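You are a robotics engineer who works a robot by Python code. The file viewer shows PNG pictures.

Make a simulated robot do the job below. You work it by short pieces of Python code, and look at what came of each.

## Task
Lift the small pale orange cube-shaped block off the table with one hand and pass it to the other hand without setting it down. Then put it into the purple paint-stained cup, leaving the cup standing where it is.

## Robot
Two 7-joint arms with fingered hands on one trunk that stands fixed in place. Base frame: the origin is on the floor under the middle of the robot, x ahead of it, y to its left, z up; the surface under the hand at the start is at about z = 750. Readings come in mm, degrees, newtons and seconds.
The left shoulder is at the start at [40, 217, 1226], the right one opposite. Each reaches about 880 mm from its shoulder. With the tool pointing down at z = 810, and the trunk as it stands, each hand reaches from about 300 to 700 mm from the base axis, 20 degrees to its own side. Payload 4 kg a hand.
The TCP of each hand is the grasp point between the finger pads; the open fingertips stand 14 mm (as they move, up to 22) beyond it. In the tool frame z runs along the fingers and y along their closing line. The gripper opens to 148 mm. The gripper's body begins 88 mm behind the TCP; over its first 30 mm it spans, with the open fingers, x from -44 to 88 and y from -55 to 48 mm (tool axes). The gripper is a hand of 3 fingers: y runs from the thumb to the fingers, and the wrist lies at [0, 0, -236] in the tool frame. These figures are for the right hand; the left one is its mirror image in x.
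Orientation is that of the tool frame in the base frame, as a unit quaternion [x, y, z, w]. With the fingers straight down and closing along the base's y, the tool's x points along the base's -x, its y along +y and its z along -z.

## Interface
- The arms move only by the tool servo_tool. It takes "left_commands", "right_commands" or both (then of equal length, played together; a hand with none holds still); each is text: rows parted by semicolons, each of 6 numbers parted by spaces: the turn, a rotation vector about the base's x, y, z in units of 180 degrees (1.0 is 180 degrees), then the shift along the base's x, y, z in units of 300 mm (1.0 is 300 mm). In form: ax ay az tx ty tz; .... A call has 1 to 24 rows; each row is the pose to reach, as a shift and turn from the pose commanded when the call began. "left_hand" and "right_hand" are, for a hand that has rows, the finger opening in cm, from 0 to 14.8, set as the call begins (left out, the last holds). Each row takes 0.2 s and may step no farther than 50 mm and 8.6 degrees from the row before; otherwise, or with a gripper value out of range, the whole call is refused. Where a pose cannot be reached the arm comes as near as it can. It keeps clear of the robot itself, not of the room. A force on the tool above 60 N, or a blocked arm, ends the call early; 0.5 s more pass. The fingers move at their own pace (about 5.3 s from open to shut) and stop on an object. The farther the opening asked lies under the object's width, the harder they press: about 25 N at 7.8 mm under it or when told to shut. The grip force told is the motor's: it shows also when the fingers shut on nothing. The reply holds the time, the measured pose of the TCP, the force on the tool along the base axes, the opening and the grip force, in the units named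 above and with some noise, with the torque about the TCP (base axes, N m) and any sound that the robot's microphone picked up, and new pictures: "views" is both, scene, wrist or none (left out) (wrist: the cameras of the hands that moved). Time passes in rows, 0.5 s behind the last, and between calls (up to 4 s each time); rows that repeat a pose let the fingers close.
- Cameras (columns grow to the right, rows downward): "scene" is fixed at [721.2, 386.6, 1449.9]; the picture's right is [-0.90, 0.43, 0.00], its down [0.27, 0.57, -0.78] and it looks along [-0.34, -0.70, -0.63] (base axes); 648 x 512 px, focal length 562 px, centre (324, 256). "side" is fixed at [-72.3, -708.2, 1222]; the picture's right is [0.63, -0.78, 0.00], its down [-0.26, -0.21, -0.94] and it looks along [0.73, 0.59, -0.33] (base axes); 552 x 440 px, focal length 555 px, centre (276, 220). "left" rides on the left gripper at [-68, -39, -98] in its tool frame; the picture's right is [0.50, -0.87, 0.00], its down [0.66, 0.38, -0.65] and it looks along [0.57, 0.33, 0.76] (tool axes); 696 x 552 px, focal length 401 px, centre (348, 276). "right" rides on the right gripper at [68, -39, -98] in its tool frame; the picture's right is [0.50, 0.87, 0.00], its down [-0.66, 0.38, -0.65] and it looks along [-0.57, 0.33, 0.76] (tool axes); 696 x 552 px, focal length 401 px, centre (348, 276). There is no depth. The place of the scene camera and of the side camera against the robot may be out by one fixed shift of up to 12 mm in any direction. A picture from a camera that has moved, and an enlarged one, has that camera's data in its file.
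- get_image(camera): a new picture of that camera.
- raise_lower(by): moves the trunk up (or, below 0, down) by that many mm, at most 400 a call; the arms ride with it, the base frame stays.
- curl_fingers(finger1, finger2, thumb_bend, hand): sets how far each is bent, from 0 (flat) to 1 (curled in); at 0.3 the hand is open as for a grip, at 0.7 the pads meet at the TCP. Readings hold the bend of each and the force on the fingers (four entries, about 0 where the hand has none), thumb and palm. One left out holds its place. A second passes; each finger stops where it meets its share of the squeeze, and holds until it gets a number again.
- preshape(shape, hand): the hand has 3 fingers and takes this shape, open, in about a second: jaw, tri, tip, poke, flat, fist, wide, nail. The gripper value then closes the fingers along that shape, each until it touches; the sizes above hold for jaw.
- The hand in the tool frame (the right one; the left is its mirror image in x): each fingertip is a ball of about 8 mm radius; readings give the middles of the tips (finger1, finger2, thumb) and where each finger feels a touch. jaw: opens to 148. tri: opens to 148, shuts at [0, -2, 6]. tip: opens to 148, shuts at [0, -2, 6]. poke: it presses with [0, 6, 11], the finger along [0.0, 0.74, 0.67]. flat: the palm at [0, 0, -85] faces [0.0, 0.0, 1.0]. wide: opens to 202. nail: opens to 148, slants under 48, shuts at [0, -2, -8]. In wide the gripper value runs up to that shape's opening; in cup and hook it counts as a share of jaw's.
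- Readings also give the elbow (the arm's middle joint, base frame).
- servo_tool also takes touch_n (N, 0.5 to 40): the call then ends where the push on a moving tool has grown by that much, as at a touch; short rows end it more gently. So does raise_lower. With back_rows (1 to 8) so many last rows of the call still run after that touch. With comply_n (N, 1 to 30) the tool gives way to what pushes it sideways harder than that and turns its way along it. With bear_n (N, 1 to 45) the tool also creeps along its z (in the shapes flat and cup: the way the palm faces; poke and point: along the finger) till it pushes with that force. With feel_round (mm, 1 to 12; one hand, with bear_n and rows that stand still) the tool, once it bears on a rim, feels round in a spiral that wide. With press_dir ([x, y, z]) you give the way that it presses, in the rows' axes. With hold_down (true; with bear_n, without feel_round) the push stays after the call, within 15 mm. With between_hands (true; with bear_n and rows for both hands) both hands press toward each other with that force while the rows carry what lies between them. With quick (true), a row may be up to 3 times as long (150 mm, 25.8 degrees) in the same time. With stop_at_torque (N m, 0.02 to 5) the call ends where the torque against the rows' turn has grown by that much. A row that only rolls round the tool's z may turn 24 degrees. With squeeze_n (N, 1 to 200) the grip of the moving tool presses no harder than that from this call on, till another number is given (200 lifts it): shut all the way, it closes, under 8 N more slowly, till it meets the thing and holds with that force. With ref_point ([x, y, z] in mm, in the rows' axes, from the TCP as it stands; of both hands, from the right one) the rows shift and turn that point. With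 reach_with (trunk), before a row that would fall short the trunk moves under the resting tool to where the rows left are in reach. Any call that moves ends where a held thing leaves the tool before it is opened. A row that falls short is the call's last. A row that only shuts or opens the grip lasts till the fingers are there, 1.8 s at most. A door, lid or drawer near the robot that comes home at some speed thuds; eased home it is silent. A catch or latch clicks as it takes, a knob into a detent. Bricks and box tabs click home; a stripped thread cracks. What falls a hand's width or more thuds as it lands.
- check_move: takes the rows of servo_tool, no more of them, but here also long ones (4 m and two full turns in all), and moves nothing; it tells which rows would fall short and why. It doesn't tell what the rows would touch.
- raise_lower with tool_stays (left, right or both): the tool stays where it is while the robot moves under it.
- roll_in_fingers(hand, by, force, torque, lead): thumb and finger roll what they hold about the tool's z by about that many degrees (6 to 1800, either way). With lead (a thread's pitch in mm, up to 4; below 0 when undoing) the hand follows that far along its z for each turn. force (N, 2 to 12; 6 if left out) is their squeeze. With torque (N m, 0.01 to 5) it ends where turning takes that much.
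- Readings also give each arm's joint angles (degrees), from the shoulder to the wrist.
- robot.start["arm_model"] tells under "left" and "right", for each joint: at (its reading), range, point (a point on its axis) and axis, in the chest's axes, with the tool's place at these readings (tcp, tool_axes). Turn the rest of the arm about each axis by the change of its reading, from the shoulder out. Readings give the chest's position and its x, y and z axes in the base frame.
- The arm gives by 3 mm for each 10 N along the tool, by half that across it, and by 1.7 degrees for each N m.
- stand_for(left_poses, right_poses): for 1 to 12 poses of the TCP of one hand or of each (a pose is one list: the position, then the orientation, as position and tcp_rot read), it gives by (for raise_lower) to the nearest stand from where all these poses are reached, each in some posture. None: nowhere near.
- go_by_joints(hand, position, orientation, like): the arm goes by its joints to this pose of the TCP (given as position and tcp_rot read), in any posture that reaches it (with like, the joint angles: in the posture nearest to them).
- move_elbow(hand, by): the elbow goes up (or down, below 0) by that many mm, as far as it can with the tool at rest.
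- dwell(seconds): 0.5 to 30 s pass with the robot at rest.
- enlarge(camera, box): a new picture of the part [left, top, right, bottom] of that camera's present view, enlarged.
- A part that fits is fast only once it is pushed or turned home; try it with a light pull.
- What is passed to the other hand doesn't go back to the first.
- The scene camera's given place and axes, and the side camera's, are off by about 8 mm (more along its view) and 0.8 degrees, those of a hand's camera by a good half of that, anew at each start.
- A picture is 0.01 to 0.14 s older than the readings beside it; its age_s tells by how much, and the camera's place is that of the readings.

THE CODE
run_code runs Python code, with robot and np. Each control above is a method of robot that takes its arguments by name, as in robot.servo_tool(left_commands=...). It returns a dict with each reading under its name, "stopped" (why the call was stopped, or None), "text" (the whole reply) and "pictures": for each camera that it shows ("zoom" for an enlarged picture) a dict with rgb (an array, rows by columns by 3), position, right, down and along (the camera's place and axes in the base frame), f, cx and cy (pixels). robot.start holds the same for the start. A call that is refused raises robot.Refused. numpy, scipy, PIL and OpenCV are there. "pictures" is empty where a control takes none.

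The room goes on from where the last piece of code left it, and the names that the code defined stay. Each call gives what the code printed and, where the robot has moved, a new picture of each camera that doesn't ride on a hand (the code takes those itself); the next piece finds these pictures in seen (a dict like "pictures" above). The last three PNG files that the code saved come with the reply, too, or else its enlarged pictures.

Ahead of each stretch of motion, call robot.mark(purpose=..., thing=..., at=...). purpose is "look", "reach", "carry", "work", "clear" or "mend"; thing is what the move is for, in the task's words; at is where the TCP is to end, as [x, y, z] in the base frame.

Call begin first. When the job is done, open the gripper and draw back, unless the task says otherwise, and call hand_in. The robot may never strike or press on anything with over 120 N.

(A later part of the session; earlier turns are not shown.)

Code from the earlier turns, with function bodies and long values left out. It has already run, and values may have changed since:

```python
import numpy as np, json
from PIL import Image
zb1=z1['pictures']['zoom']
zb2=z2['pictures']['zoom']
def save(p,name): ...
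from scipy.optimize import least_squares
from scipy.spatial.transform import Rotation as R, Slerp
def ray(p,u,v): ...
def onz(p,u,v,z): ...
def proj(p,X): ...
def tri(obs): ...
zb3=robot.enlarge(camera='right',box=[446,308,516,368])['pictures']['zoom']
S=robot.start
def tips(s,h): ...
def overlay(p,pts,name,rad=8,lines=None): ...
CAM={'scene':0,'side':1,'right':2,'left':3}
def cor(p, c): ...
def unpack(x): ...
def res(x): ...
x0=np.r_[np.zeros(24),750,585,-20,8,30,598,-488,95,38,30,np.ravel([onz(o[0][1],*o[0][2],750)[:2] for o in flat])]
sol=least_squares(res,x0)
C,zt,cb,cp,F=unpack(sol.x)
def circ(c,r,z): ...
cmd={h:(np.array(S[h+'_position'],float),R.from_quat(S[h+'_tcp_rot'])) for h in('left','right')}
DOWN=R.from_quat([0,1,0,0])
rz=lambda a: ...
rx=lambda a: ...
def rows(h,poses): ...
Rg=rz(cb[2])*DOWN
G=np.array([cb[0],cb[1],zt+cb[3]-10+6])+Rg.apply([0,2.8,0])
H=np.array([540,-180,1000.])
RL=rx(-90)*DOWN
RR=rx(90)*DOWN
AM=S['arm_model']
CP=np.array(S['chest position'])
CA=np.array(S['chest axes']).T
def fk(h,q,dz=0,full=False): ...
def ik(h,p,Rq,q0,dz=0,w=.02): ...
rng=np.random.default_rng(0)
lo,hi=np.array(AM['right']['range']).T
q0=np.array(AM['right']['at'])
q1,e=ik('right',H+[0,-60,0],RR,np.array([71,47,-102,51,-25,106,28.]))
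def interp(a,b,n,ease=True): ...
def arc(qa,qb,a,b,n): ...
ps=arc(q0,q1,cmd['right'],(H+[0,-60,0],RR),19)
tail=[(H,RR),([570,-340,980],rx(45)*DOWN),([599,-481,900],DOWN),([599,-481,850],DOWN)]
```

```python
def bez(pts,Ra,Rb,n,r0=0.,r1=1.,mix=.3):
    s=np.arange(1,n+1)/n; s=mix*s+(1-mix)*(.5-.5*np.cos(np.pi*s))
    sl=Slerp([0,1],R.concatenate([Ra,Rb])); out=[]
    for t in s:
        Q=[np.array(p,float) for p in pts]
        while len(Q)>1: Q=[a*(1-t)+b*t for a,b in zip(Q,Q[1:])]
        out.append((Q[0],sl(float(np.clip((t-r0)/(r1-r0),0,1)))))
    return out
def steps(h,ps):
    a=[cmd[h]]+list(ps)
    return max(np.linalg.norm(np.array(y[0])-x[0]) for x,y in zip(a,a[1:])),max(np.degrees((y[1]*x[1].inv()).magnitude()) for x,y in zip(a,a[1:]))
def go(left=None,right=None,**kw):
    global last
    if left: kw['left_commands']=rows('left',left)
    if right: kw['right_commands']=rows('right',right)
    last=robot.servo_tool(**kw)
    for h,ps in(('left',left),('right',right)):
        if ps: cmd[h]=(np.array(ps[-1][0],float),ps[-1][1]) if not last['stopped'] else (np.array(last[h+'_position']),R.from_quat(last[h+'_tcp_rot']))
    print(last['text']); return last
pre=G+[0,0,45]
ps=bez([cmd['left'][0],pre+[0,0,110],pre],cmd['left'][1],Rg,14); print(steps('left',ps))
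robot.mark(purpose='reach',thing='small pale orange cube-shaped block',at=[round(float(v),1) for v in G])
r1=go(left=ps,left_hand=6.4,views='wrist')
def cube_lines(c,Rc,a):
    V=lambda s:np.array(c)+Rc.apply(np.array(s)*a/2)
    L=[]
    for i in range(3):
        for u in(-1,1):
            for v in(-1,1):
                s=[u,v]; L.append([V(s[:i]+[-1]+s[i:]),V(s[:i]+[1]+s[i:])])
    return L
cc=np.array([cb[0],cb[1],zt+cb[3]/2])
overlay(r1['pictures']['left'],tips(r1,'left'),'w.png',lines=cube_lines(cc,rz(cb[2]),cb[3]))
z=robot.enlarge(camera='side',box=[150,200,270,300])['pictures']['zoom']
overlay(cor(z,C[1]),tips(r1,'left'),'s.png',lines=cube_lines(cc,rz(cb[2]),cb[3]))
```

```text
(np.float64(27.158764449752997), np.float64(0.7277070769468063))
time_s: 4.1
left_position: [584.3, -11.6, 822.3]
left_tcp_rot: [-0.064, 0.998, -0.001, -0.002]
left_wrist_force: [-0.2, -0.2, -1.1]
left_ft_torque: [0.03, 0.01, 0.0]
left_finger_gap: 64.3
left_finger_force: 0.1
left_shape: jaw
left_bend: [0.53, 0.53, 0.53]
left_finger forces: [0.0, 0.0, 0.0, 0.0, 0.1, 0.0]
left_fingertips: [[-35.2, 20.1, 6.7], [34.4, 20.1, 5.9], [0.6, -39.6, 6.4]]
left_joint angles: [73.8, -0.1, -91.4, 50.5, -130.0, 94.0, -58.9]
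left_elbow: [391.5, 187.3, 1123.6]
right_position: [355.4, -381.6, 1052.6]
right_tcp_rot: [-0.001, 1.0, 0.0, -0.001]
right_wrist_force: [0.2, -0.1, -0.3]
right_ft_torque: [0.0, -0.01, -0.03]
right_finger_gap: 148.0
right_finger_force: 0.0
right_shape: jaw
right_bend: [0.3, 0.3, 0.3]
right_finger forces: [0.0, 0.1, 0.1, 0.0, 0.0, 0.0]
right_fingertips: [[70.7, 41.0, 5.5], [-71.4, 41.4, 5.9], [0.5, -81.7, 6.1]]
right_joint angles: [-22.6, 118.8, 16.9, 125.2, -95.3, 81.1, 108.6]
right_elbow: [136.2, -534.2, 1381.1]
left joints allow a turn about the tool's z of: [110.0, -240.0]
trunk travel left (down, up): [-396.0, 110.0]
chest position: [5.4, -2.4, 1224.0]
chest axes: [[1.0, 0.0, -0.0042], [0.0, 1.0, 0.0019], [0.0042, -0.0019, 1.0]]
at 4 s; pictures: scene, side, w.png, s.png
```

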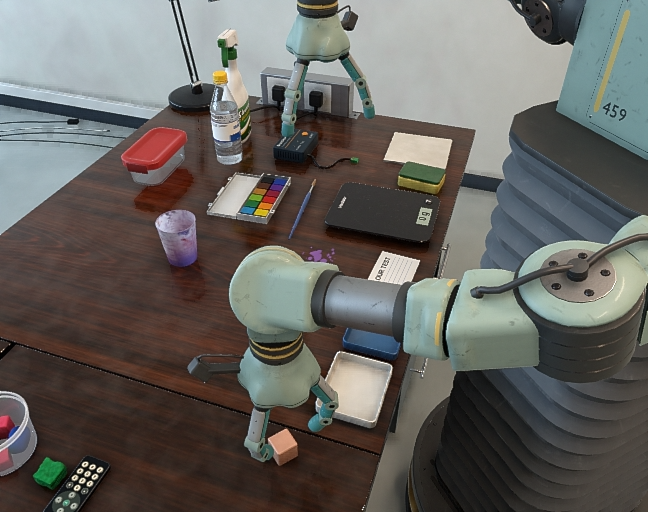

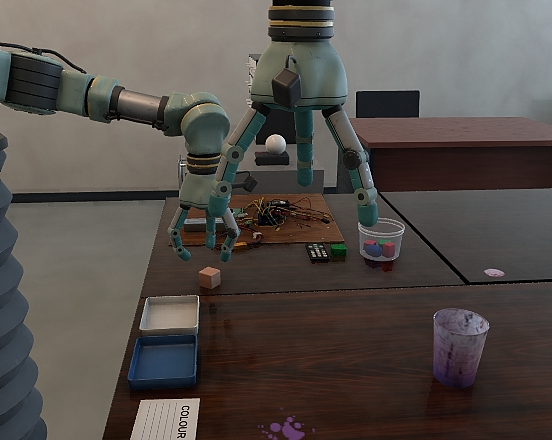

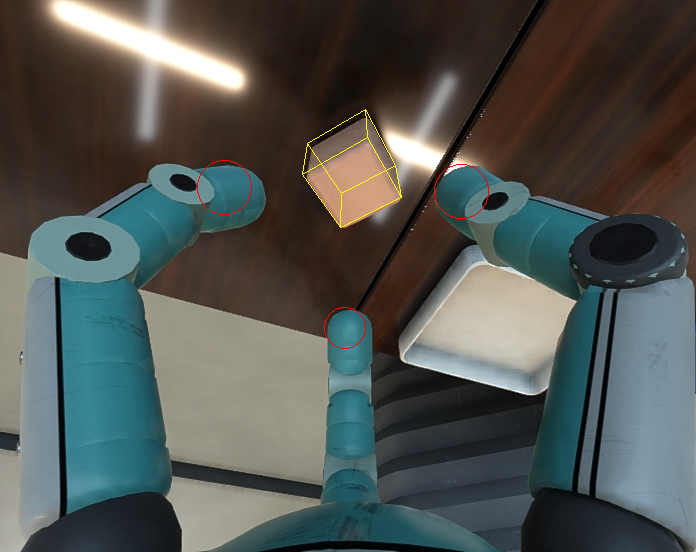

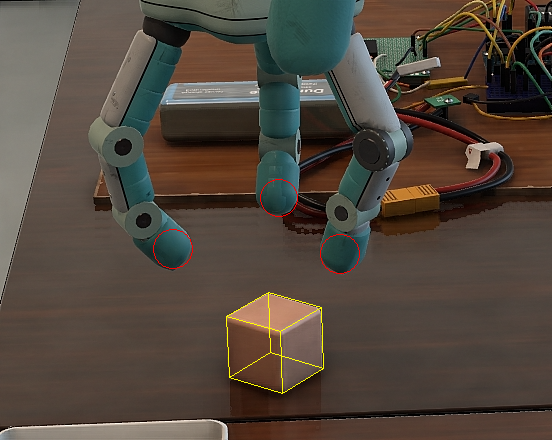

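```python
G2=G+[0.5,0,-0.5]
r2=go(left=bez([cmd['left'][0],G2],Rg,Rg,5),left_hand=5.2)
if not r2['stopped']:
    r3=go(left=[cmd['left']]*2,left_hand=0,squeeze_n=12,views='wrist')
    overlay(r3['pictures']['left'],tips(r3,'left'),'w.png',lines=cube_lines(cc,rz(cb[2]),cb[3]))
z=robot.enlarge(camera='side',box=[165,235,255,305])['pictures']['zoom']
overlay(cor(z,C[1]),tips(last,'left'),'s.png',lines=cube_lines(cc,rz(cb[2]),cb[3]))
z=robot.enlarge(camera='scene',box=[230,405,340,490])['pictures']['zoom']
overlay(cor(z,C[0]),tips(last,'left'),'t.png',lines=cube_lines(cc,rz(cb[2]),cb[3]))
```

```text
time_s: 5.6
left_position: [585.1, -11.5, 778.2]
left_tcp_rot: [-0.064, 0.998, -0.001, -0.002]
left_wrist_force: [-1.2, 0.2, 0.1]
left_ft_torque: [0.05, -0.01, -0.01]
left_finger_gap: 49.8
left_finger_force: 0.1
left_shape: jaw
left_bend: [0.56, 0.56, 0.57]
left_finger forces: [0.0, 0.0, 0.1, 0.0, 0.0, 0.1]
left_fingertips: [[-28.7, 17.5, 6.4], [29.2, 17.2, 5.8], [-1.0, -34.9, 5.7]]
left_joint angles: [69.5, -3.2, -91.6, 42.0, -129.7, 88.8, -61.6]
left_elbow: [378.5, 166.8, 1093.6]
right_position: [355.4, -381.6, 1052.6]
right_tcp_rot: [-0.001, 1.0, 0.0, -0.001]
right_wrist_force: [-0.3, -0.3, 0.7]
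right_ft_torque: [-0.01, -0.03, 0.0]
right_finger_gap: 148.0
right_finger_force: 0.1
right_shape: jaw
right_bend: [0.3, 0.3, 0.3]
right_finger forces: [0.0, 0.0, 0.0, 0.0, 0.1, 0.0]
right_fingertips: [[70.7, 41.0, 5.5], [-71.4, 41.4, 5.9], [0.5, -81.7, 6.1]]
right_joint angles: [-22.7, 118.8, 17.0, 125.2, -95.3, 81.1, 108.6]
right_elbow: [140.1, -536.7, 1380.9]
left joints allow a turn about the tool's z of: [110.0, -240.0]
trunk travel left (down, up): [-396.0, 110.0]
chest position: [5.4, -2.5, 1224.0]
chest axes: [[1.0, 0.0, -0.0042], [0.0, 1.0, 0.002], [0.0042, -0.002, 1.0]]
time_s: 7.0
left_position: [585.3, -11.3, 778.4]
left_tcp_rot: [-0.064, 0.998, -0.001, -0.002]
left_wrist_force: [0.3, 0.2, -0.1]
left_mean force: [-0.09, -0.16, 0.26]
left_ft_torque: [0.0, -0.01, -0.02]
left_finger_gap: 30.0
left_finger_force: 11.7
left_shape: jaw
left_bend: [0.62, 0.62, 0.63]
left_finger forces: [9.9, 9.5, 0.0, 0.0, 8.5, 0.0]
left_fingertips: [[-20.8, 11.3, 5.4], [20.0, 11.2, 5.4], [0.0, -20.3, 4.9]]
left_touch: [[-15.3, 11.7, 5.5], [15.1, 11.6, 4.7], [-0.5, -14.3, 5.3]]
left_joint angles: [69.6, -3.1, -91.6, 42.1, -129.7, 88.8, -61.5]
left_elbow: [378.7, 165.8, 1096.2]
right_position: [355.4, -381.7, 1052.6]
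right_tcp_rot: [-0.001, 1.0, 0.0, -0.001]
right_wrist_force: [0.4, 0.3, 0.0]
right_mean force: [-0.04, -0.1, 0.15]
right_ft_torque: [-0.02, 0.02, -0.01]
right_finger_gap: 148.0
right_finger_force: 0.1
right_shape: jaw
right_bend: [0.3, 0.3, 0.3]
right_finger forces: [0.1, 0.0, 0.0, 0.0, 0.1, 0.0]
right_fingertips: [[70.7, 41.0, 5.5], [-71.4, 41.4, 5.9], [0.5, -81.7, 6.1]]
right_joint angles: [-22.7, 118.8, 17.0, 125.2, -95.3, 81.1, 108.6]
right_elbow: [140.1, -536.7, 1380.9]
left joints allow a turn about the tool's z of: [110.0, -240.0]
trunk travel left (down, up): [-396.0, 110.0]
chest position: [5.4, -2.6, 1224.0]
chest axes: [[1.0, 0.0, -0.0043], [0.0, 1.0, 0.002], [0.0043, -0.002, 1.0]]
at 7 s; pictures: scene, side, w.png, s.png, t.png
```

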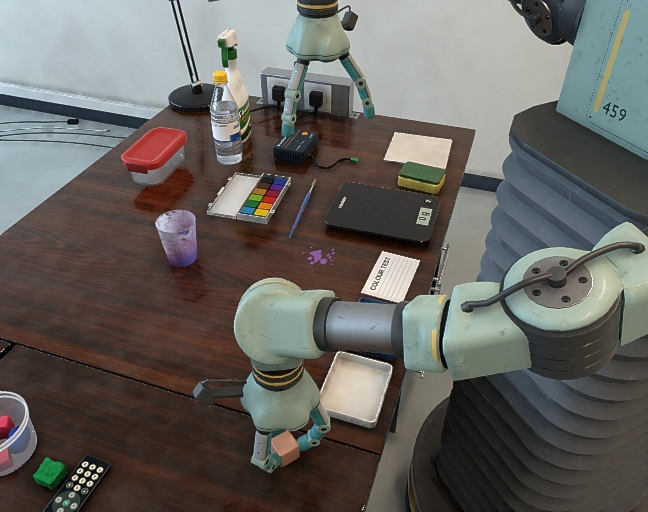

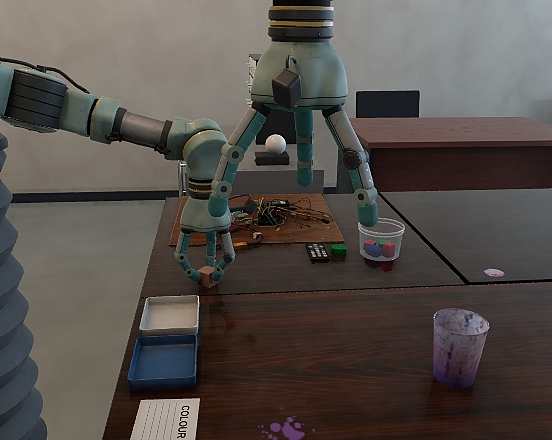

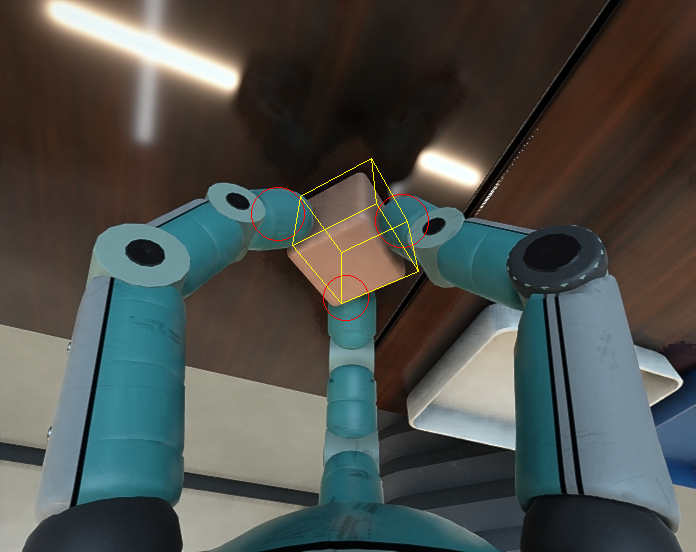

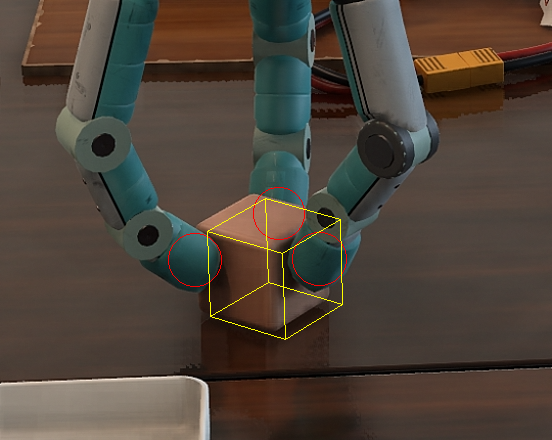

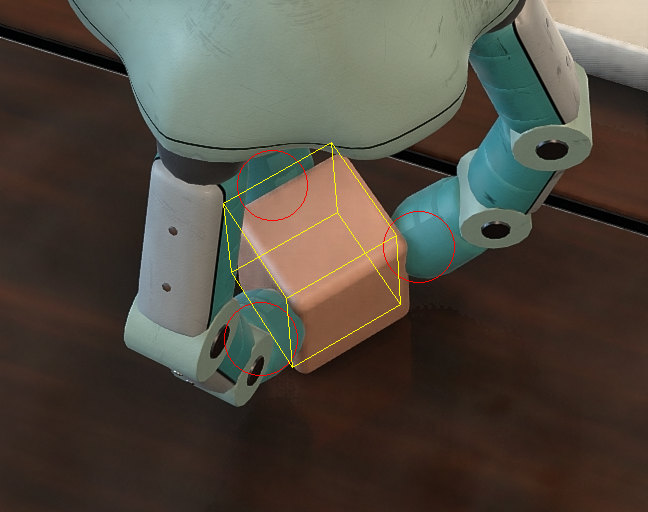

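```python
n=22
p0=cmd['left'][0]
psL=bez([p0,p0+[0,0,170],H+[10,90,0],H],Rg,RL,n,r0=.1,r1=1.,mix=.4)
Rpre=H+[0,-75,0]
q1,e=ik('right',Rpre,RR,q1)
psR=arc(q0,q1,cmd['right'],(Rpre,RR),n)
print(steps('left',psL),steps('right',psR))
for a,b in zip(psL,psR): print(a[0].round(0),b[0].round(0),round(np.linalg.norm(a[0]-b[0])))
print(robot.check_move(left_commands=rows('left',psL),right_commands=rows('right',psR))['text'])
zl=robot.enlarge(camera='left',box=[250,150,450,330])['pictures']['zoom']
```

```text
(np.float64(19.407999058235333), np.float64(6.104452226527137)) (np.float64(26.833939450781877), np.float64(8.053740784238363))
[585. -13. 787.] [ 352. -389. 1051.] 516
[585. -13. 800.] [ 348. -399. 1049.] 516
[585. -14. 816.] [ 343. -409. 1045.] 516
[584. -16. 833.] [ 338. -418. 1039.] 514
[583. -18. 851.] [ 332. -425. 1032.] 510
[581. -22. 870.] [ 328. -429. 1022.] 502
[579. -28. 888.] [ 326. -429. 1011.] 490
[576. -34. 906.] [ 327. -425. 1000.] 473
[573. -42. 923.] [ 331. -418.  988.] 451
[570. -52. 938.] [ 340. -407.  977.] 425
[566. -63. 952.] [ 353. -393.  967.] 394
[563. -74. 964.] [ 369. -378.  960.] 360
[559. -87. 973.] [ 387. -361.  955.] 324
[555. -99. 981.] [ 408. -344.  953.] 287
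[ 552. -112.  988.] [ 429. -327.  954.] 250
[ 549. -125.  992.] [ 450. -312.  957.] 215
[ 547. -137.  995.] [ 470. -298.  962.] 181
[ 545. -148.  998.] [ 489. -285.  970.] 151
[ 543. -158.  999.] [ 506. -275.  978.] 124
[ 542. -167. 1000.] [ 520. -267.  986.] 103
[ 541. -174. 1000.] [ 531. -260.  994.] 86
[ 540. -180. 1000.] [ 540. -255. 1000.] 75
every row is in reach
left fingertips at the last pose, as now bent (base frame): [[560.0, -184.0, 990.0], [519.0, -184.0, 990.0], [539.0, -184.0, 1021.0]]
right fingertips at the last pose, as now bent (base frame): [[469.0, -248.0, 1042.0], [611.0, -248.0, 1042.0], [540.0, -248.0, 919.0]]
at 7 s; pictures: scene, side, 040_zoom.png
```

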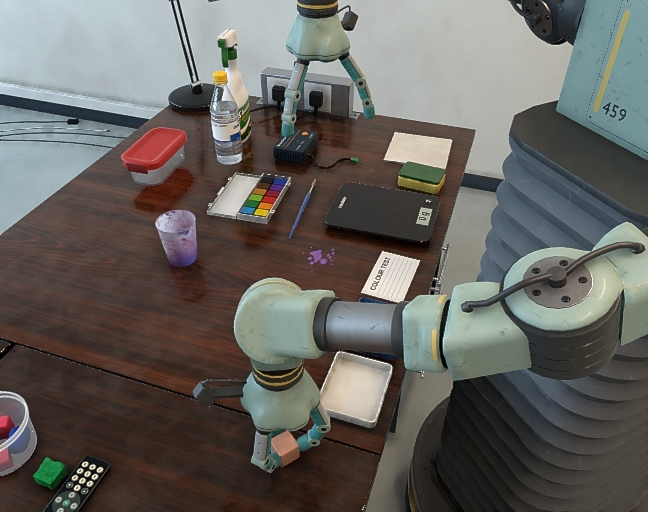

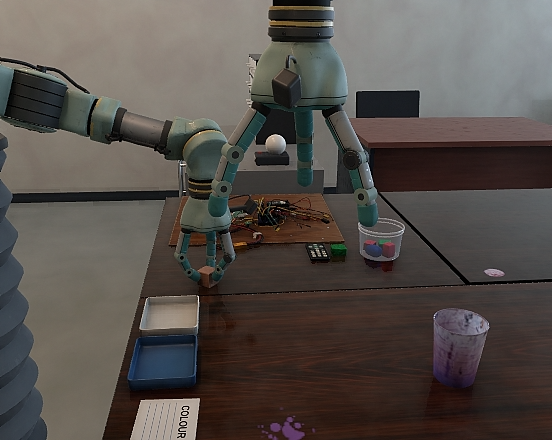

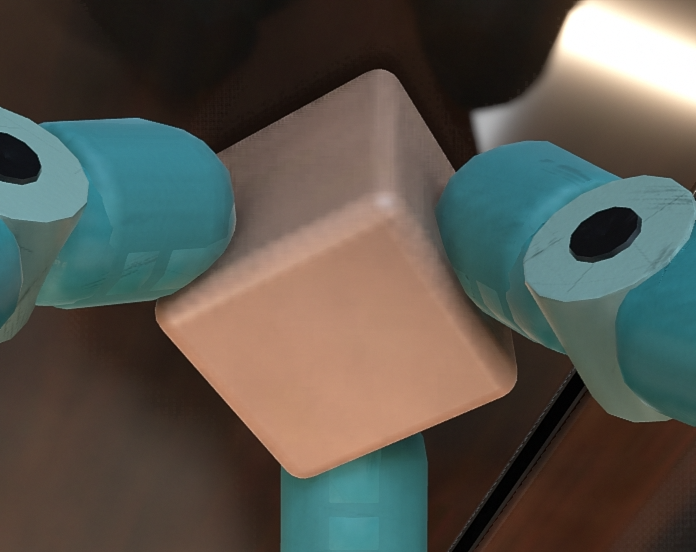

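```python
robot.mark(purpose='carry',thing='small pale orange cube-shaped block',at=[float(v) for v in H])
r4=go(left=psL,right=psR,right_hand=6.4,views='wrist')
def pose(s,h): return np.array(s[h+'_position']),R.from_quat(s[h+'_tcp_rot'])
pl,Rl=pose(r4,'left'); cg=pl+Rl.apply([0,0.5,11.5])
TT=np.vstack([tips(r4,'left'),tips(r4,'right')])
Image.fromarray(np.hstack([overlay(r4['pictures'][h],TT,None,lines=cube_lines(cg,Rl,cb[3])) for h in('left','right')])).save('w.png')
def zoom(cam,X,half):
    p=robot.get_image(camera=cam)['pictures'][cam]; u,v=proj(p,X); Hh,W=p['rgb'].shape[:2]
    b=[max(0,int(u-half)),max(0,int(v-half*.8)),min(W,int(u+half)),min(Hh,int(v+half*.8))]
    return robot.enlarge(camera=cam,box=b)['pictures']['zoom']
h1=zoom('side',cg+[0,-30,0],60); overlay(cor(h1,C[1]),TT,'s.png',lines=cube_lines(cg,Rl,cb[3]))
h2=zoom('scene',cg+[0,-30,0],60); overlay(cor(h2,C[0]),TT,'t.png',lines=cube_lines(cg,Rl,cb[3]))
```

```text
time_s: 9.1
left_position: [576.9, -32.0, 901.6]
left_tcp_rot: [-0.053, 0.982, -0.18, 0.002]
left_wrist_force: [-0.1, 0.8, 0.2]
left_ft_torque: [0.0, 0.01, 0.0]
left_finger_gap: 10.1
left_finger_force: 0.1
left_shape: jaw
left_bend: [0.66, 0.66, 0.68]
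left_finger forces: [0.1, 0.1, 0.1, 0.0, 0.0, 0.1]
left_fingertips: [[-13.3, 7.5, 6.0], [12.1, 6.9, 6.5], [-0.7, -12.1, 5.9]]
left_joint angles: [72.5, 12.8, -77.2, 71.3, -124.3, 88.6, -55.1]
left_elbow: [386.3, 270.2, 1122.6]
right_position: [328.8, -426.7, 1000.4]
right_tcp_rot: [0.169, 0.934, 0.304, -0.08]
right_wrist_force: [0.9, 0.0, -1.6]
right_ft_torque: [0.02, 0.0, -0.01]
right_finger_gap: 64.0
right_finger_force: 0.0
right_shape: jaw
right_bend: [0.53, 0.53, 0.52]
right_finger forces: [0.0, 0.0, 0.0, 0.0, 0.0, 0.0]
right_fingertips: [[33.5, 20.2, 6.0], [-33.7, 20.0, 6.3], [-0.2, -41.1, 6.6]]
right_joint angles: [8.1, 96.0, -20.9, 101.8, -75.7, 90.2, 84.2]
right_elbow: [61.1, -581.8, 1258.2]
left joints allow a turn about the tool's z of: [120.0, -250.0]
right joints allow a turn about the tool's z of: [90.0, -250.0]
trunk travel left (down, up): [-396.0, 110.0]
chest position: [4.7, -2.0, 1224.9]
chest axes: [[1.0, 0.0, -0.004], [0.0, 1.0, 0.0022], [0.004, -0.0022, 1.0]]
stopped in row 8 (left hand): the held thing left the tool; the commanded pose is now the measured one
at 9 s; pictures: scene, side, w.png, s.png, t.png
```

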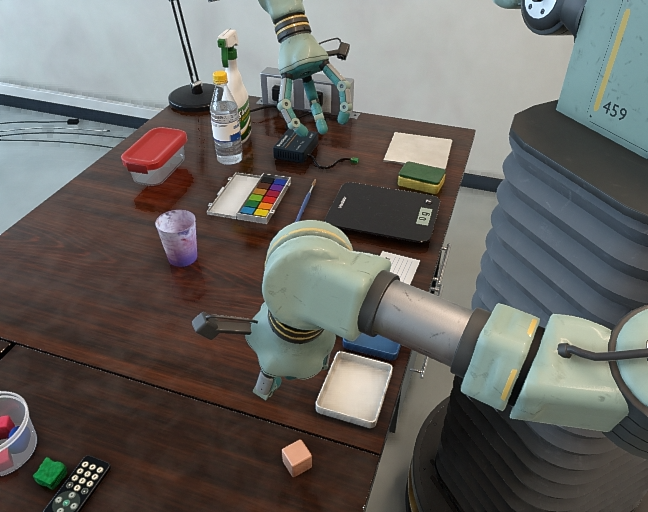

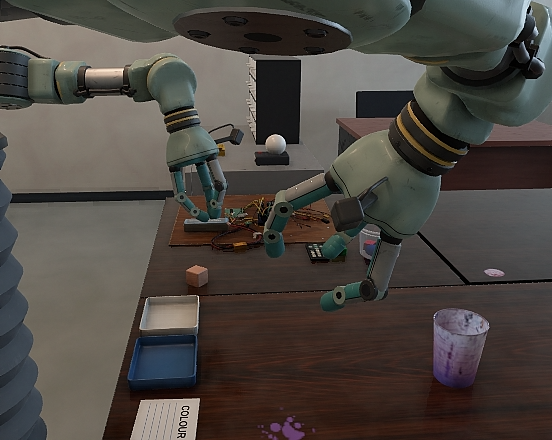

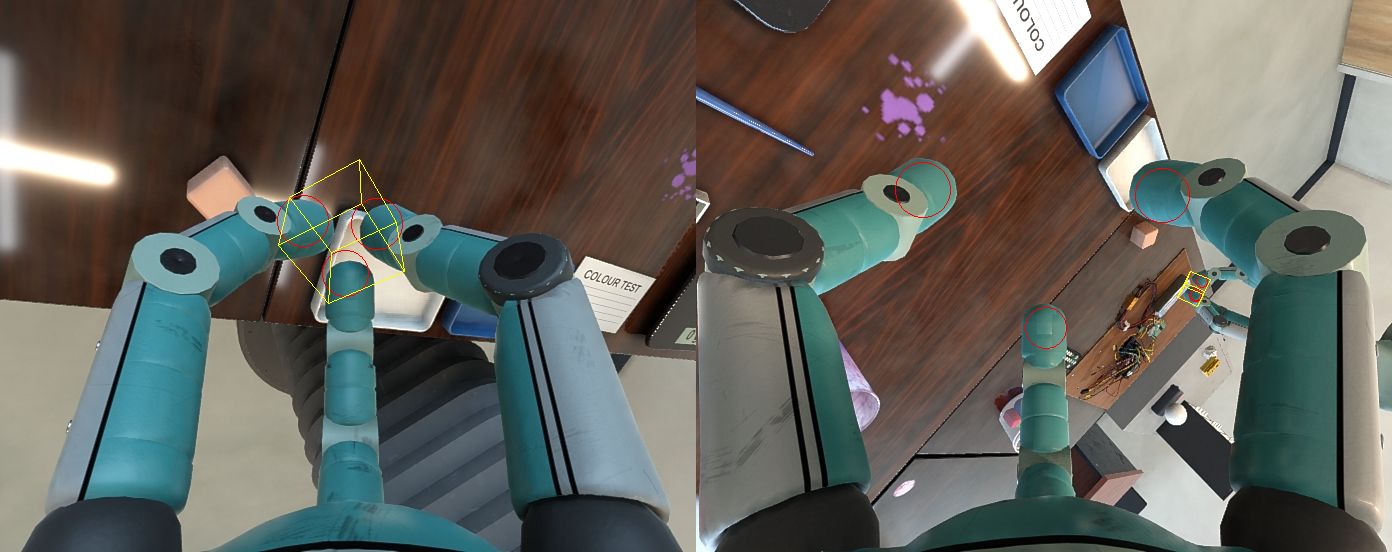

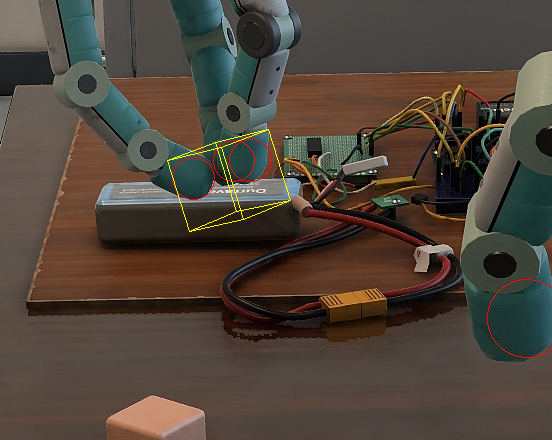

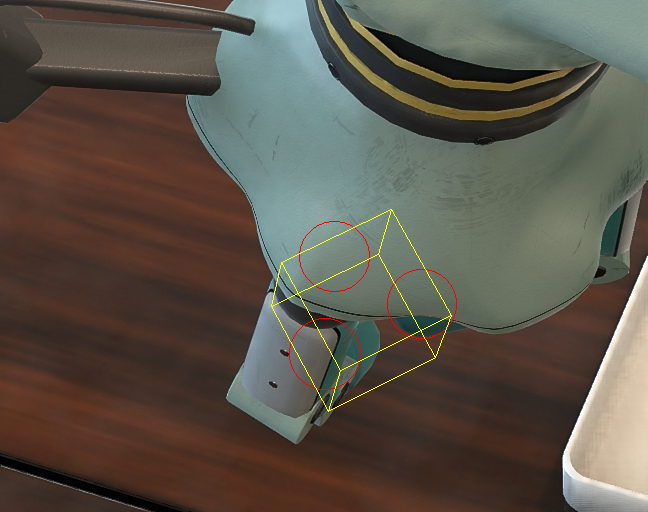

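```python
import os
print(sorted(os.listdir('.')))
zs_grip=z
c0=onz(cor(seen['scene'],C[0]),297,458,zt+14); print(c0)
k1=zoom('scene',c0,40); k2=zoom('side',c0+[0,0,10],36); k3=robot.enlarge(camera='left',box=[160,135,290,240])['pictures']['zoom']
save(k1,'a.png');save(k2,'b.png');save(k3,'c.png')
```

```text
['.link', '.mark', '.new', '.shown', 'c1.png', 'c2.png', 'cup.png', 'f1.png', 'f2.png', 'f3.png', 'h.png', 'now.json', 'pics', 'printed.txt', 's.png', 't.png', 'w.png']
[574.61   7.25 766.48]
at 9 s; pictures: a.png, b.png, c.png
```

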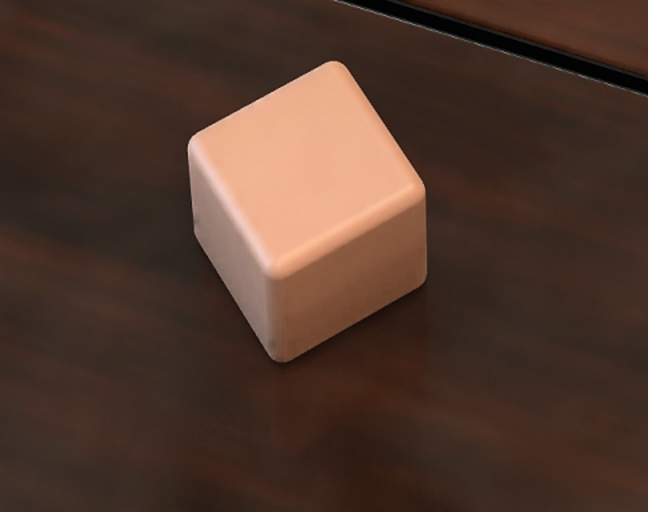

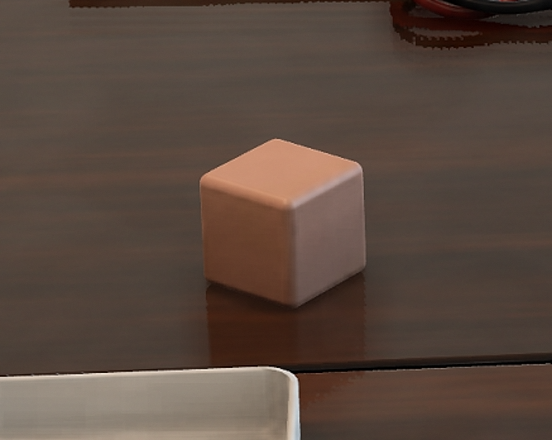

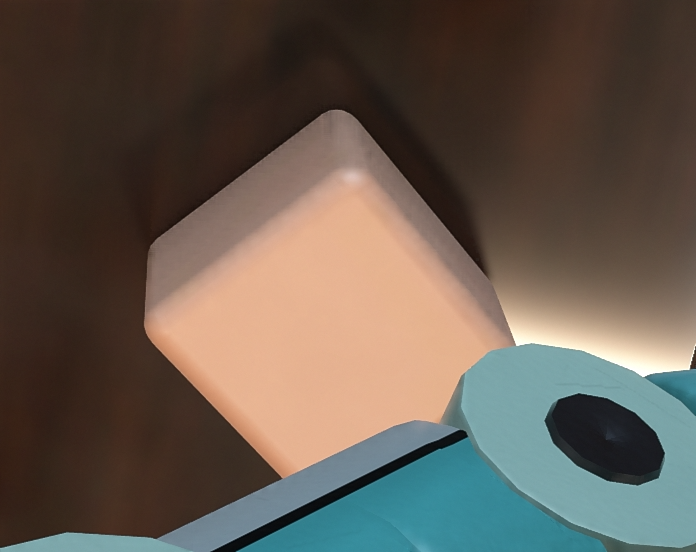

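```python
def sil(p,uvs,c,Rc,a,rr):
    uvs=np.array(uvs,float); d=p['along']+np.outer((uvs[:,0]-p['cx'])/p['f'],p['right'])+np.outer((uvs[:,1]-p['cy'])/p['f'],p['down'])
    d/=np.linalg.norm(d,axis=1)[:,None]; o=Rc.inv().apply(p['position']-c); d=Rc.inv().apply(d)
    t0=-(d@o); lo_,hi_=t0-40,t0+40
    def f(t):
        q=np.abs(o+d*t[:,None])-(a/2-rr); return np.linalg.norm(np.maximum(q,0),axis=1)+np.minimum(q.max(1),0)-rr
    for _ in range(45):
        m1=lo_+(hi_-lo_)*.382; m2=lo_+(hi_-lo_)*.618; k=f(m1)<f(m2); hi_=np.where(k,m2,hi_); lo_=np.where(k,lo_,m1)
    return f((lo_+hi_)/2)
obsA=[('scene',zb1,[(215,200),(219,240),(223,281),(258,337),(300,393),(365,358),(431,315),(430,275),(428,234),(392,177),(347,123),(282,155)]),
      ('side',zb2,[(176,183),(179,240),(182,293),(235,311),(291,324),(330,304),(369,278),(368,220),(365,163),(312,144),(261,130),(220,151)]),
      ('right',zb3,[(310,145),(380,163),(450,187),(475,252),(498,318),(447,370),(391,423),(320,404),(250,381),(229,315),(211,249),(258,195)])]
obsB=[('scene',k1,[(188,150),(191,195),(194,232),(230,295),(268,356),(282,362),(350,326),(420,287),(427,275),(427,230),(425,187),(385,123),(345,66),(332,61),(262,97),(195,133)]),
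      ('side',k2,[(200,183),(203,230),(206,280),(250,295),(296,307),(330,289),(366,266),(364,215),(362,167),(318,151),(276,139),(238,156)]),
      ('left',k3,[(337,109),(355,120),(420,199),(492,287),(505,320),(240,175),(153,242),(147,285),(145,328),(215,407),(270,464)])]
obsG=[('left',zl,[(380,69),(300,107),(230,144),(425,122),(450,162),(156,312),(220,396),(300,478),(400,440),(470,410),(517,382),(514,345)]),
      ('scene',zs_grip,[(245,207),(241,240),(302,373),(355,348),(408,315),(408,290),(406,243),(378,197),(345,153),(295,179)])]
def res2(x):
    r=list(res(x[:len(x0)])); Cc,z_,cb_,cp_,F_=unpack(x[:len(x0)]); y=x[len(x0):]; a,rr=y[:2]
    for ob,c,Rc in((obsA,[cb_[0],cb_[1],z_+a/2],rz(cb_[2])),(obsB,[y[2],y[3],z_+a/2],rz(y[4])),(obsG,y[5:8],rz(7.4)*R.from_rotvec(np.radians(y[8:11])))):
        for n_,p,uvs in ob: r+=list(sil(cor(p,Cc[CAM[n_]]),uvs,np.array(c),Rc,a,rr)/.4)
    q=cor(r4['pictures']['left'],Cc[3])
    for X,uv in zip(tips(r4,'left'),[(306,223),(386,226),(351,283)]): r+=list((proj(q,X)-uv)/4)
    q=cor(r1['pictures']['left'],Cc[3])
    for X,uv in zip(tips(r1,'left'),[(237,194),(465,194),(350,331)]): r+=list((proj(q,X)-uv)/4)
    q=cor(r4['pictures']['right'],Cc[2])
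    for X,uv in zip(tips(r4,'right'),[(464,189),(348,326),(231,188)]): r+=list((proj(q,X)-uv)/4)
    return np.array(r)
s2=least_squares(res2,np.r_[sol.x,29.5,2,574.6,7.2,8,585,-12,768,0,0,0],diff_step=None,x_scale=1.0)
C,zt,cb,cp,F=unpack(s2.x[:len(x0)]); y=s2.x[len(x0):]
print(C,zt,cb,cp,y,s2.cost); print(np.sqrt(np.diag(np.linalg.inv(s2.jac.T@s2.jac)))[len(x0):])
p3,R3=pose(r3,'left'); print('in tool',R3.inv().apply(y[5:8]-p3))
print(s2.fun[146:])
```

```text
[[  0.41   3.13   1.47  -0.51   0.11   0.56]
 [ -9.88  12.87   7.61   0.48   0.46  -0.89]
 [ -0.01   1.23  -8.23  -0.69   0.16  -0.08]
 [  0.32  -4.1  -16.24  -0.5   -0.36  -0.03]] 754.0400162507401 [589.73 -14.7    7.    28.75] [ 600.45 -483.57   88.55   36.59   24.87] [ 29.87   2.41 579.54   8.81   5.63 587.99 -12.83 766.74  -2.36  -2.9
   0.19] 2100.109213024415
[0.24 0.38 0.63 0.54 0.66 0.62 0.55 0.72 1.12 1.47 1.09]
in tool [-2.52 -1.84 11.66]
[ -0.75  -0.51   0.03   0.06  -0.64  -0.71  -0.84  -0.4   -0.06   0.52
  -0.64  -0.02   0.52  -0.15  -0.48  -1.51  -1.46  -0.11   0.2   -0.13
  -0.74  -0.52  -0.21  -0.11  -0.52   0.3   -0.07  -0.42  -0.49  -1.31
  -0.22  -0.06  -0.41  -0.57  -0.63  -0.33  -0.46   0.12   0.38   0.65
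   0.48  -0.96  -0.69  -0.34  -0.67  -0.02   0.     0.53  -0.17  -0.34
   0.07   0.21  -0.09  -0.83   0.21  -0.08   0.46   0.71   0.31  -0.68
  -0.87  -1.21  -1.2   -0.5   -0.25  -0.76  -0.68  -0.34  -0.07   0.18
  -0.08   0.16   0.32   0.46   0.38   2.13   2.05   1.75   1.28   1.22
   2.23   1.51   2.69   1.62   0.72   2.36   2.56  -0.81  -2.19  -0.1
   1.46   1.27  -0.26  -1.56   0.12   0.76  -0.23   0.88   3.13  -9.65
  13.62   6.14 -11.19   1.07   3.22 -29.57  33.69  24.91 -30.19  -1.53
   0.75   0.26  -2.06   0.6   -0.35]
at 9 s; pictures: none, as the robot has not moved
```

```python
TIPOBS=[(r4,'left',[(306,223),(351,283),(386,226)]),(r1,'left',[(237,194),(350,331),(465,194)]),(r4,'right',[(464,189),(348,326),(231,188)])]
def res2(x):
    r=list(res(x[:len(x0)])); Cc,z_,cb_,cp_,F_=unpack(x[:len(x0)]); y=x[len(x0):]; a,rr=y[:2]
    for ob,c,Rc in((obsA,[cb_[0],cb_[1],z_+a/2],rz(cb_[2])),(obsB,[y[2],y[3],z_+a/2],rz(y[4])),(obsG,y[5:8],rz(7.4)*R.from_rotvec(np.radians(y[8:11])))):
        for n_,p,uvs in ob: r+=list(sil(cor(p,Cc[CAM[n_]]),uvs,np.array(c),Rc,a,rr)/.4)
    for s,h,uvs in TIPOBS:
        q=cor(s['pictures'][h],Cc[CAM[h]])
        for X,uv in zip(tips(s,h),uvs): r+=list((proj(q,X)-uv)/4)
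    return np.array(r)
s2=least_squares(res2,np.r_[sol.x,29.5,2,574.6,7.2,8,585,-12,768,0,0,0])
C,zt,cb,cp,F=unpack(s2.x[:len(x0)]); y=s2.x[len(x0):]
print(C,zt,cb,cp,y,s2.cost); print(np.sqrt(np.diag(np.linalg.inv(s2.jac.T@s2.jac)))[len(x0):])
p3,R3=pose(r3,'left'); print('in tool',R3.inv().apply(y[5:8]-p3))
print(s2.fun[146:])
```

```text
[[ 2.11  1.98  6.07 -0.74  0.1   0.11]
 [-7.3   8.28  7.2  -0.04  0.21 -0.55]
 [-0.42  1.59 -4.78 -0.26  0.49 -0.09]
 [-1.28  1.11 -5.74  0.69 -0.23 -0.04]] 750.6048143326612 [586.04 -14.16   7.4   28.65] [ 600.17 -481.49   87.06   36.32   26.49] [ 29.52   2.23 575.65   9.06   5.92 584.72 -10.16 766.16  -0.74  -1.6
  -0.9 ] 39.42548479684921
[0.25 0.39 0.61 0.52 0.63 0.6  0.52 0.73 1.11 1.45 1.05]
in tool [ 0.38  1.22 12.24]
[-0.33 -0.21  0.22  0.38 -0.14 -0.08 -0.17  0.07  0.23  0.87 -0.35  0.3
  0.69  0.29  0.12 -1.02 -1.18  0.56  0.77  0.42 -0.16 -0.35 -0.16  0.18
 -0.45  0.49  0.15 -0.21 -0.36 -0.99  0.04  0.27 -0.08 -0.31 -0.45 -0.17
  0.07  0.47  0.63  1.15  0.93 -0.09  0.23  0.53  0.06  0.47  0.29  0.73
 -0.04 -0.27  0.16  0.24  0.25 -0.22  0.53 -0.07  0.14  0.74  0.44 -0.37
 -0.29 -0.57 -0.57  0.39 -0.14 -0.43 -0.22 -0.   -0.02  0.24 -0.24 -0.6
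 -0.41 -0.01 -0.23 -0.15  0.35  0.04 -0.29  0.13  0.29  0.37 -0.07 -0.1
 -0.69 -0.16  0.49 -0.54 -1.29 -0.37  0.66 -0.15 -0.8  -0.69  0.43  1.26
  0.41  1.08  0.52 -0.07 -1.98 -1.13  0.52 -0.08 -0.23 -0.12 -0.73 -0.78
  0.71 -1.07  0.72 -0.06 -1.27 -0.45 -0.5 ]
at 9 s; pictures: none, as the robot has not moved
```

```python
A=29.6; cB=np.array([y[2],y[3],zt+A/2]); yawB=y[4]
def finger_pts(r,ang):
    e=np.array([np.cos(np.radians(ang)),np.sin(np.radians(ang)),0]); t=np.cross([0,0,1],e); Z=np.array([0,0,1.])
    rs=[8,15,23,33,40,82]
    J=[e*r+6*Z,e*np.interp(r,rs,[25,31,38,46,52,81])+Z*np.interp(r,rs,[1,-1,-3,-5.5,-7,-12]),e*np.interp(r,rs,[44,48,52,57,61,72])+Z*np.interp(r,rs,[-28,-30,-33,-37,-39,-45]),e*41-90*Z]
    out=[]
    for a,b,rad in zip(J,J[1:],(8.7,9,10.5)):
        out+=[np.r_[a+(b-a)*s,rad] for s in np.linspace(0,1,9)]
    for j,rad in((1,8.5),(2,9.5)):
        out+=[np.r_[J[j]+sg*9.5*t+rad*(np.cos(u)*e+np.sin(u)*Z),.5] for sg in(-1,1) for u in np.linspace(0,6.28,13)]
    return np.array(out)
def hand_pts(p,Rq,rs):
    Q=np.vstack([finger_pts(r,a) for r,a in zip(rs,(30,150,270))]); Q[:,:3]=p+Rq.apply(Q[:,:3]); return Q
def clear(a,b): return (np.linalg.norm(a[:,None,:3]-b[None,:,:3],axis=2)-a[:,None,3]-b[None,:,3]).min()
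I=R.identity(); Rrel=R.from_matrix(np.array([np.cross([0,-1,0],[-1,0,0]),[0,-1,0],[-1,0,0]],float).T)
for ycL in(3,6,9,12):
  for ycR in(0,3,6):
    c=np.array([0,ycL,6.]); pr=c-Rrel.apply([0,ycR,8]); hl=hand_pts(np.zeros(3),I,(23.3,23.3,21-ycL)); hr=hand_pts(pr,Rrel,(23.3,23.3,21-ycR))
    print(ycL,ycR,'in',[round(min(clear(hl,hand_pts(pr+[d,0,0],Rrel,(r,)*3)) for d in range(0,80,4)),1) for r in(33,38)],'shut',round(clear(hl,hr),1),
      'out',[round(min(clear(hr,hand_pts(np.array([0,0,-d]),I,(r,)*3)) for d in range(0,80,4)),1) for r in(33,38)])
def follow(h,q,ps):
    for p,Rq in ps: q,e=ik(h,np.array(p),Rq,q)
    return q,e
Hc=np.array([540,-190,930.])
for sg in(1,-1):
    RgB=rz(yawB+90*sg)*DOWN; RLh=rx(-45)*rz(90*sg)*DOWN; RRh=rx(45)*rz(-90*sg)*DOWN
    GB=cB-RgB.apply([0,5,6])
    ql,e=follow('left',np.array(r4['left_joint angles']),interp(cmd['left'],(GB,RgB),8)); print(sg,'L grasp',ql,e)
    ql,e=follow('left',ql,interp((GB,RgB),(Hc,RLh),8)); print('L hand',ql,e)
    qr,e=follow('right',q1,interp((Rpre,RR),(Hc,RRh),8)); print('R hand',qr,e,np.degrees((RRh*cmd['right'][1].inv()).magnitude()))
    qr,e=follow('right',qr,interp((Hc,RRh),(np.array([600,-481,855]),rz(-90*sg)*DOWN),8)); print('R cup',qr,e)
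```

```text
3 0 in [np.float64(-2.2), np.float64(1.9)] shut 4.6 out [np.float64(-1.7), np.float64(2.9)]
3 3 in [np.float64(0.1), np.float64(4.7)] shut 4.6 out [np.float64(1.0), np.float64(5.5)]
3 6 in [np.float64(2.8), np.float64(7.5)] shut 4.6 out [np.float64(3.8), np.float64(8.2)]
6 0 in [np.float64(0.1), np.float64(4.7)] shut 4.9 out [np.float64(1.0), np.float64(5.5)]
6 3 in [np.float64(2.8), np.float64(7.5)] shut 6.3 out [np.float64(3.8), np.float64(8.2)]
6 6 in [np.float64(5.6), np.float64(10.4)] shut 6.4 out [np.float64(6.4), np.float64(11.0)]
9 0 in [np.float64(2.8), np.float64(7.5)] shut 4.9 out [np.float64(3.8), np.float64(8.2)]
9 3 in [np.float64(5.6), np.float64(10.4)] shut 6.3 out [np.float64(6.4), np.float64(11.0)]
9 6 in [np.float64(6.7), np.float64(8.6)] shut 8.0 out [np.float64(5.3), np.float64(8.9)]
12 0 in [np.float64(5.6), np.float64(10.4)] shut 4.9 out [np.float64(6.4), np.float64(11.0)]
12 3 in [np.float64(6.7), np.float64(8.6)] shut 6.3 out [np.float64(5.3), np.float64(8.9)]
12 6 in [np.float64(3.9), np.float64(5.6)] shut 7.6 out [np.float64(3.4), np.float64(6.0)]
1 L grasp [  63.01   -1.24  -75.41   44.08 -148.7    96.67   20.84] 0.0007375355009124817
L hand [  56.13   -2.99  -51.37   67.51 -135.05   84.6    25.63] 0.00013797102142636922
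R hand [ 104.47   37.32 -147.     79.57  -13.17   52.6   144.74] 0.0008055343691418095 68.90626750440882
R cup [  89.48   33.08 -147.     32.66  -58.06   73.71  145.57] 0.0030413213714081074
-1 L grasp [  71.59    0.77 -100.37   49.04 -121.49   83.19 -146.75] 0.00048492484007530936
L hand [  67.21    2.74  -74.22   67.53 -109.38   64.97 -144.07] 0.0001851517883998868
R hand [  82.09   48.62 -101.39   79.56  -62.54   64.52   -7.93] 0.0009437063489786685 111.82627354170515
R cup [  84.63   37.   -121.88   32.68  -84.5    80.59  -31.67] 0.0029002766320848465
at 9 s; pictures: none, as the robot has not moved
```

```python
RgB=rz(yawB+90)*DOWN; RLh=rx(-45)*rz(90)*DOWN; RRh=rx(45)*rz(-90)*DOWN; RRc=rz(-90)*DOWN
GB=cB-RgB.apply([0,7,6]); print(GB)
p0=cmd['left'][0]
psG=bez([p0,GB+[0,0,115],GB+[0,0,65],GB],cmd['left'][1],RgB,20,r0=0,r1=.72,mix=.6); print(steps('left',psG))
for p,Rq in psG: print(p.round(0),round(np.degrees((Rq*RgB.inv()).magnitude())),end=' | ')
Hc=np.array([540,-200,920.]); HL=Hc-RLh.apply([0,7,6]); HR=Hc-RRh.apply([0,6,8]); HRp=HR-RRh.apply([0,0,70])
print(robot.check_move(left_commands=rows('left',psG+[(GB+[0,0,60],RgB),(HL,RLh),(HL-RLh.apply([0,0,100]),RLh)]))['text'])
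qn=np.array(r4['right_joint angles'])
for seed in([80,50,-100,85,-50,55,160],[90,45,-120,85,-30,55,150],[70,60,-85,85,-60,55,165]):
    qt,e=ik('right',HRp,RRh,np.array(seed,float)); print(qt,e)
    pr_=arc(qn,qt,cmd['right'],(HRp,RRh),18)
    print([p.round(0).tolist() for p,_ in pr_[::3]])
    print(robot.check_move(right_commands=rows('right',pr_+[(HR,RRh),([570,-340,930],rx(22)*RRc),([600,-481,900],RRc),([600,-481,852],RRc)]))['text'])
```

```text
[582.61   9.78 771.4 ]
(np.float64(9.31620166269937), np.float64(7.797783817166094))
[577. -28. 900.] 87 | [578. -24. 898.] 83 | [579. -19. 895.] 77 | [579. -15. 892.] 71 | [580. -11. 888.] 65 | [580.  -7. 883.] 58 | [581.  -3. 877.] 51 | [581.  -0. 870.] 43 | [582.   2. 863.] 36 | [582.   5. 855.] 28 | [582.   6. 847.] 20 | [582.   8. 838.] 12 | [582.   8. 828.] 5 | [583.   9. 819.] 0 | [583.   9. 810.] 0 | [583.  10. 801.] 0 | [583.  10. 793.] 0 | [583.  10. 785.] 0 | [583.  10. 778.] 0 | [583.  10. 771.] 0 | every row is in reach
left fingertips at the last pose, as now bent (base frame): [[540.0, -122.0, 984.0], [540.0, -136.0, 998.0], [555.0, -129.0, 991.0]]
[  90.88   54.3  -108.03   77.42  -58.62   73.58  162.98] 0.003715607242581564
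[[331.0, -425.0, 997.0], [348.0, -411.0, 977.0], [385.0, -375.0, 954.0], [435.0, -322.0, 943.0], [483.0, -278.0, 950.0], [520.0, -258.0, 966.0]]
every row is in reach
right fingertips at the last pose, as now bent (base frame): [[618.0, -445.0, 847.0], [618.0, -515.0, 847.0], [558.0, -480.0, 847.0]]
[ 102.58   50.32 -129.98   77.43  -40.35   67.08  154.59] 0.0027098610564628505
[[331.0, -424.0, 996.0], [346.0, -401.0, 974.0], [382.0, -351.0, 949.0], [431.0, -288.0, 939.0], [479.0, -250.0, 946.0], [518.0, -248.0, 964.0]]
every row is in reach
right fingertips at the last pose, as now bent (base frame): [[618.0, -445.0, 847.0], [618.0, -515.0, 847.0], [558.0, -480.0, 847.0]]
[ 82.54  55.22 -93.64  77.42 -69.12  78.87 166.28] 0.00543571494378146
[[332.0, -426.0, 997.0], [349.0, -416.0, 979.0], [385.0, -386.0, 957.0], [435.0, -338.0, 946.0], [485.0, -291.0, 952.0], [520.0, -263.0, 967.0]]
every row is in reach
right fingertips at the last pose, as now bent (base frame): [[618.0, -445.0, 847.0], [618.0, -515.0, 847.0], [558.0, -480.0, 847.0]]
at 9 s; pictures: scene, side
```

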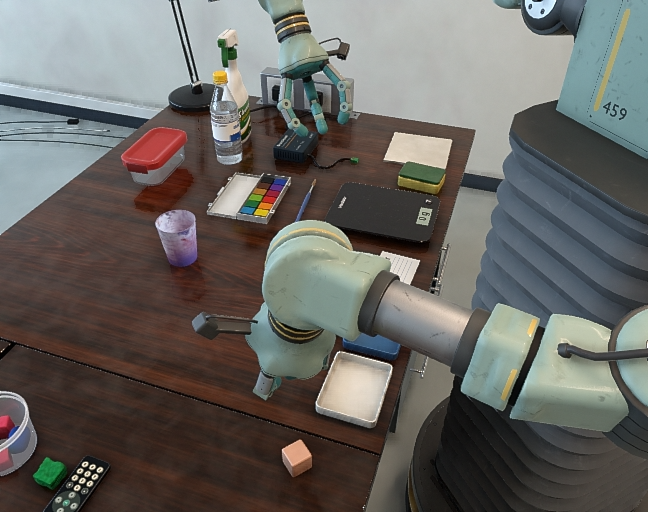

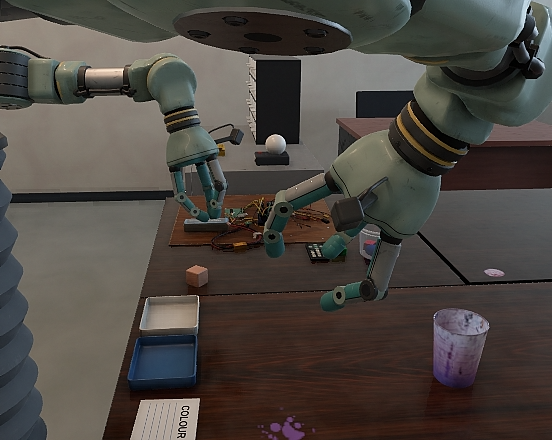

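```python
robot.mark(purpose='mend',thing='small pale orange cube-shaped block',at=[round(float(v),1) for v in GB])
r5=go(left=psG,left_hand=6.2,views='wrist')
def show(c,Rc,hands=('left',),half=45):
    global V
    TT=np.vstack([tips(last,'left'),tips(last,'right')]); V={}; L=cube_lines(c,Rc,A)
    for h in hands: V[h]=zoom(h,c,130)
    Image.fromarray(np.hstack([overlay(cor(V[h],C[CAM[h]]),TT,None,lines=L) for h in hands])).save('w.png')
    for n_,f in(('side','s.png'),('scene','t.png')):
        V[n_]=zoom(n_,c,half); overlay(cor(V[n_],C[CAM[n_]]),TT,f,lines=L)
show(cB,rz(yawB))
```

```text
time_s: 13.9
left_position: [582.6, 8.8, 771.8]
left_tcp_rot: [0.743, -0.67, 0.001, 0.002]
left_wrist_force: [0.3, -0.3, 0.2]
left_ft_torque: [-0.03, 0.0, -0.02]
left_finger_gap: 60.9
left_finger_force: 0.0
left_shape: jaw
left_bend: [0.53, 0.53, 0.54]
left_finger forces: [0.0, 0.0, 0.0, 0.1, 0.0, 0.0]
left_fingertips: [[-32.8, 19.7, 5.7], [34.2, 19.8, 6.0], [-0.3, -39.3, 6.1]]
left_joint angles: [65.7, 0.7, -83.0, 47.0, -140.2, 93.1, 24.9]
left_elbow: [375.4, 191.5, 1078.1]
right_position: [328.8, -426.7, 1000.8]
right_tcp_rot: [0.17, 0.934, 0.303, -0.079]
right_wrist_force: [-0.3, -0.4, 0.3]
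right_ft_torque: [0.0, -0.01, 0.0]
right_finger_gap: 63.5
right_finger_force: 0.0
right_shape: jaw
right_bend: [0.53, 0.53, 0.52]
right_finger forces: [0.0, 0.0, 0.1, 0.1, 0.0, 0.0]
right_fingertips: [[34.8, 20.0, 5.7], [-34.6, 19.5, 6.3], [0.8, -39.1, 5.8]]
right_joint angles: [8.1, 96.1, -20.9, 101.9, -75.7, 90.2, 84.4]
right_elbow: [61.1, -581.8, 1258.2]
left joints allow a turn about the tool's z of: [200.0, -150.0]
trunk travel left (down, up): [-396.0, 110.0]
chest position: [4.6, -2.3, 1224.5]
chest axes: [[1.0, 0.0, -0.0039], [0.0, 1.0, 0.0024], [0.0039, -0.0024, 1.0]]
at 14 s; pictures: scene, side, w.png, s.png, t.png
```

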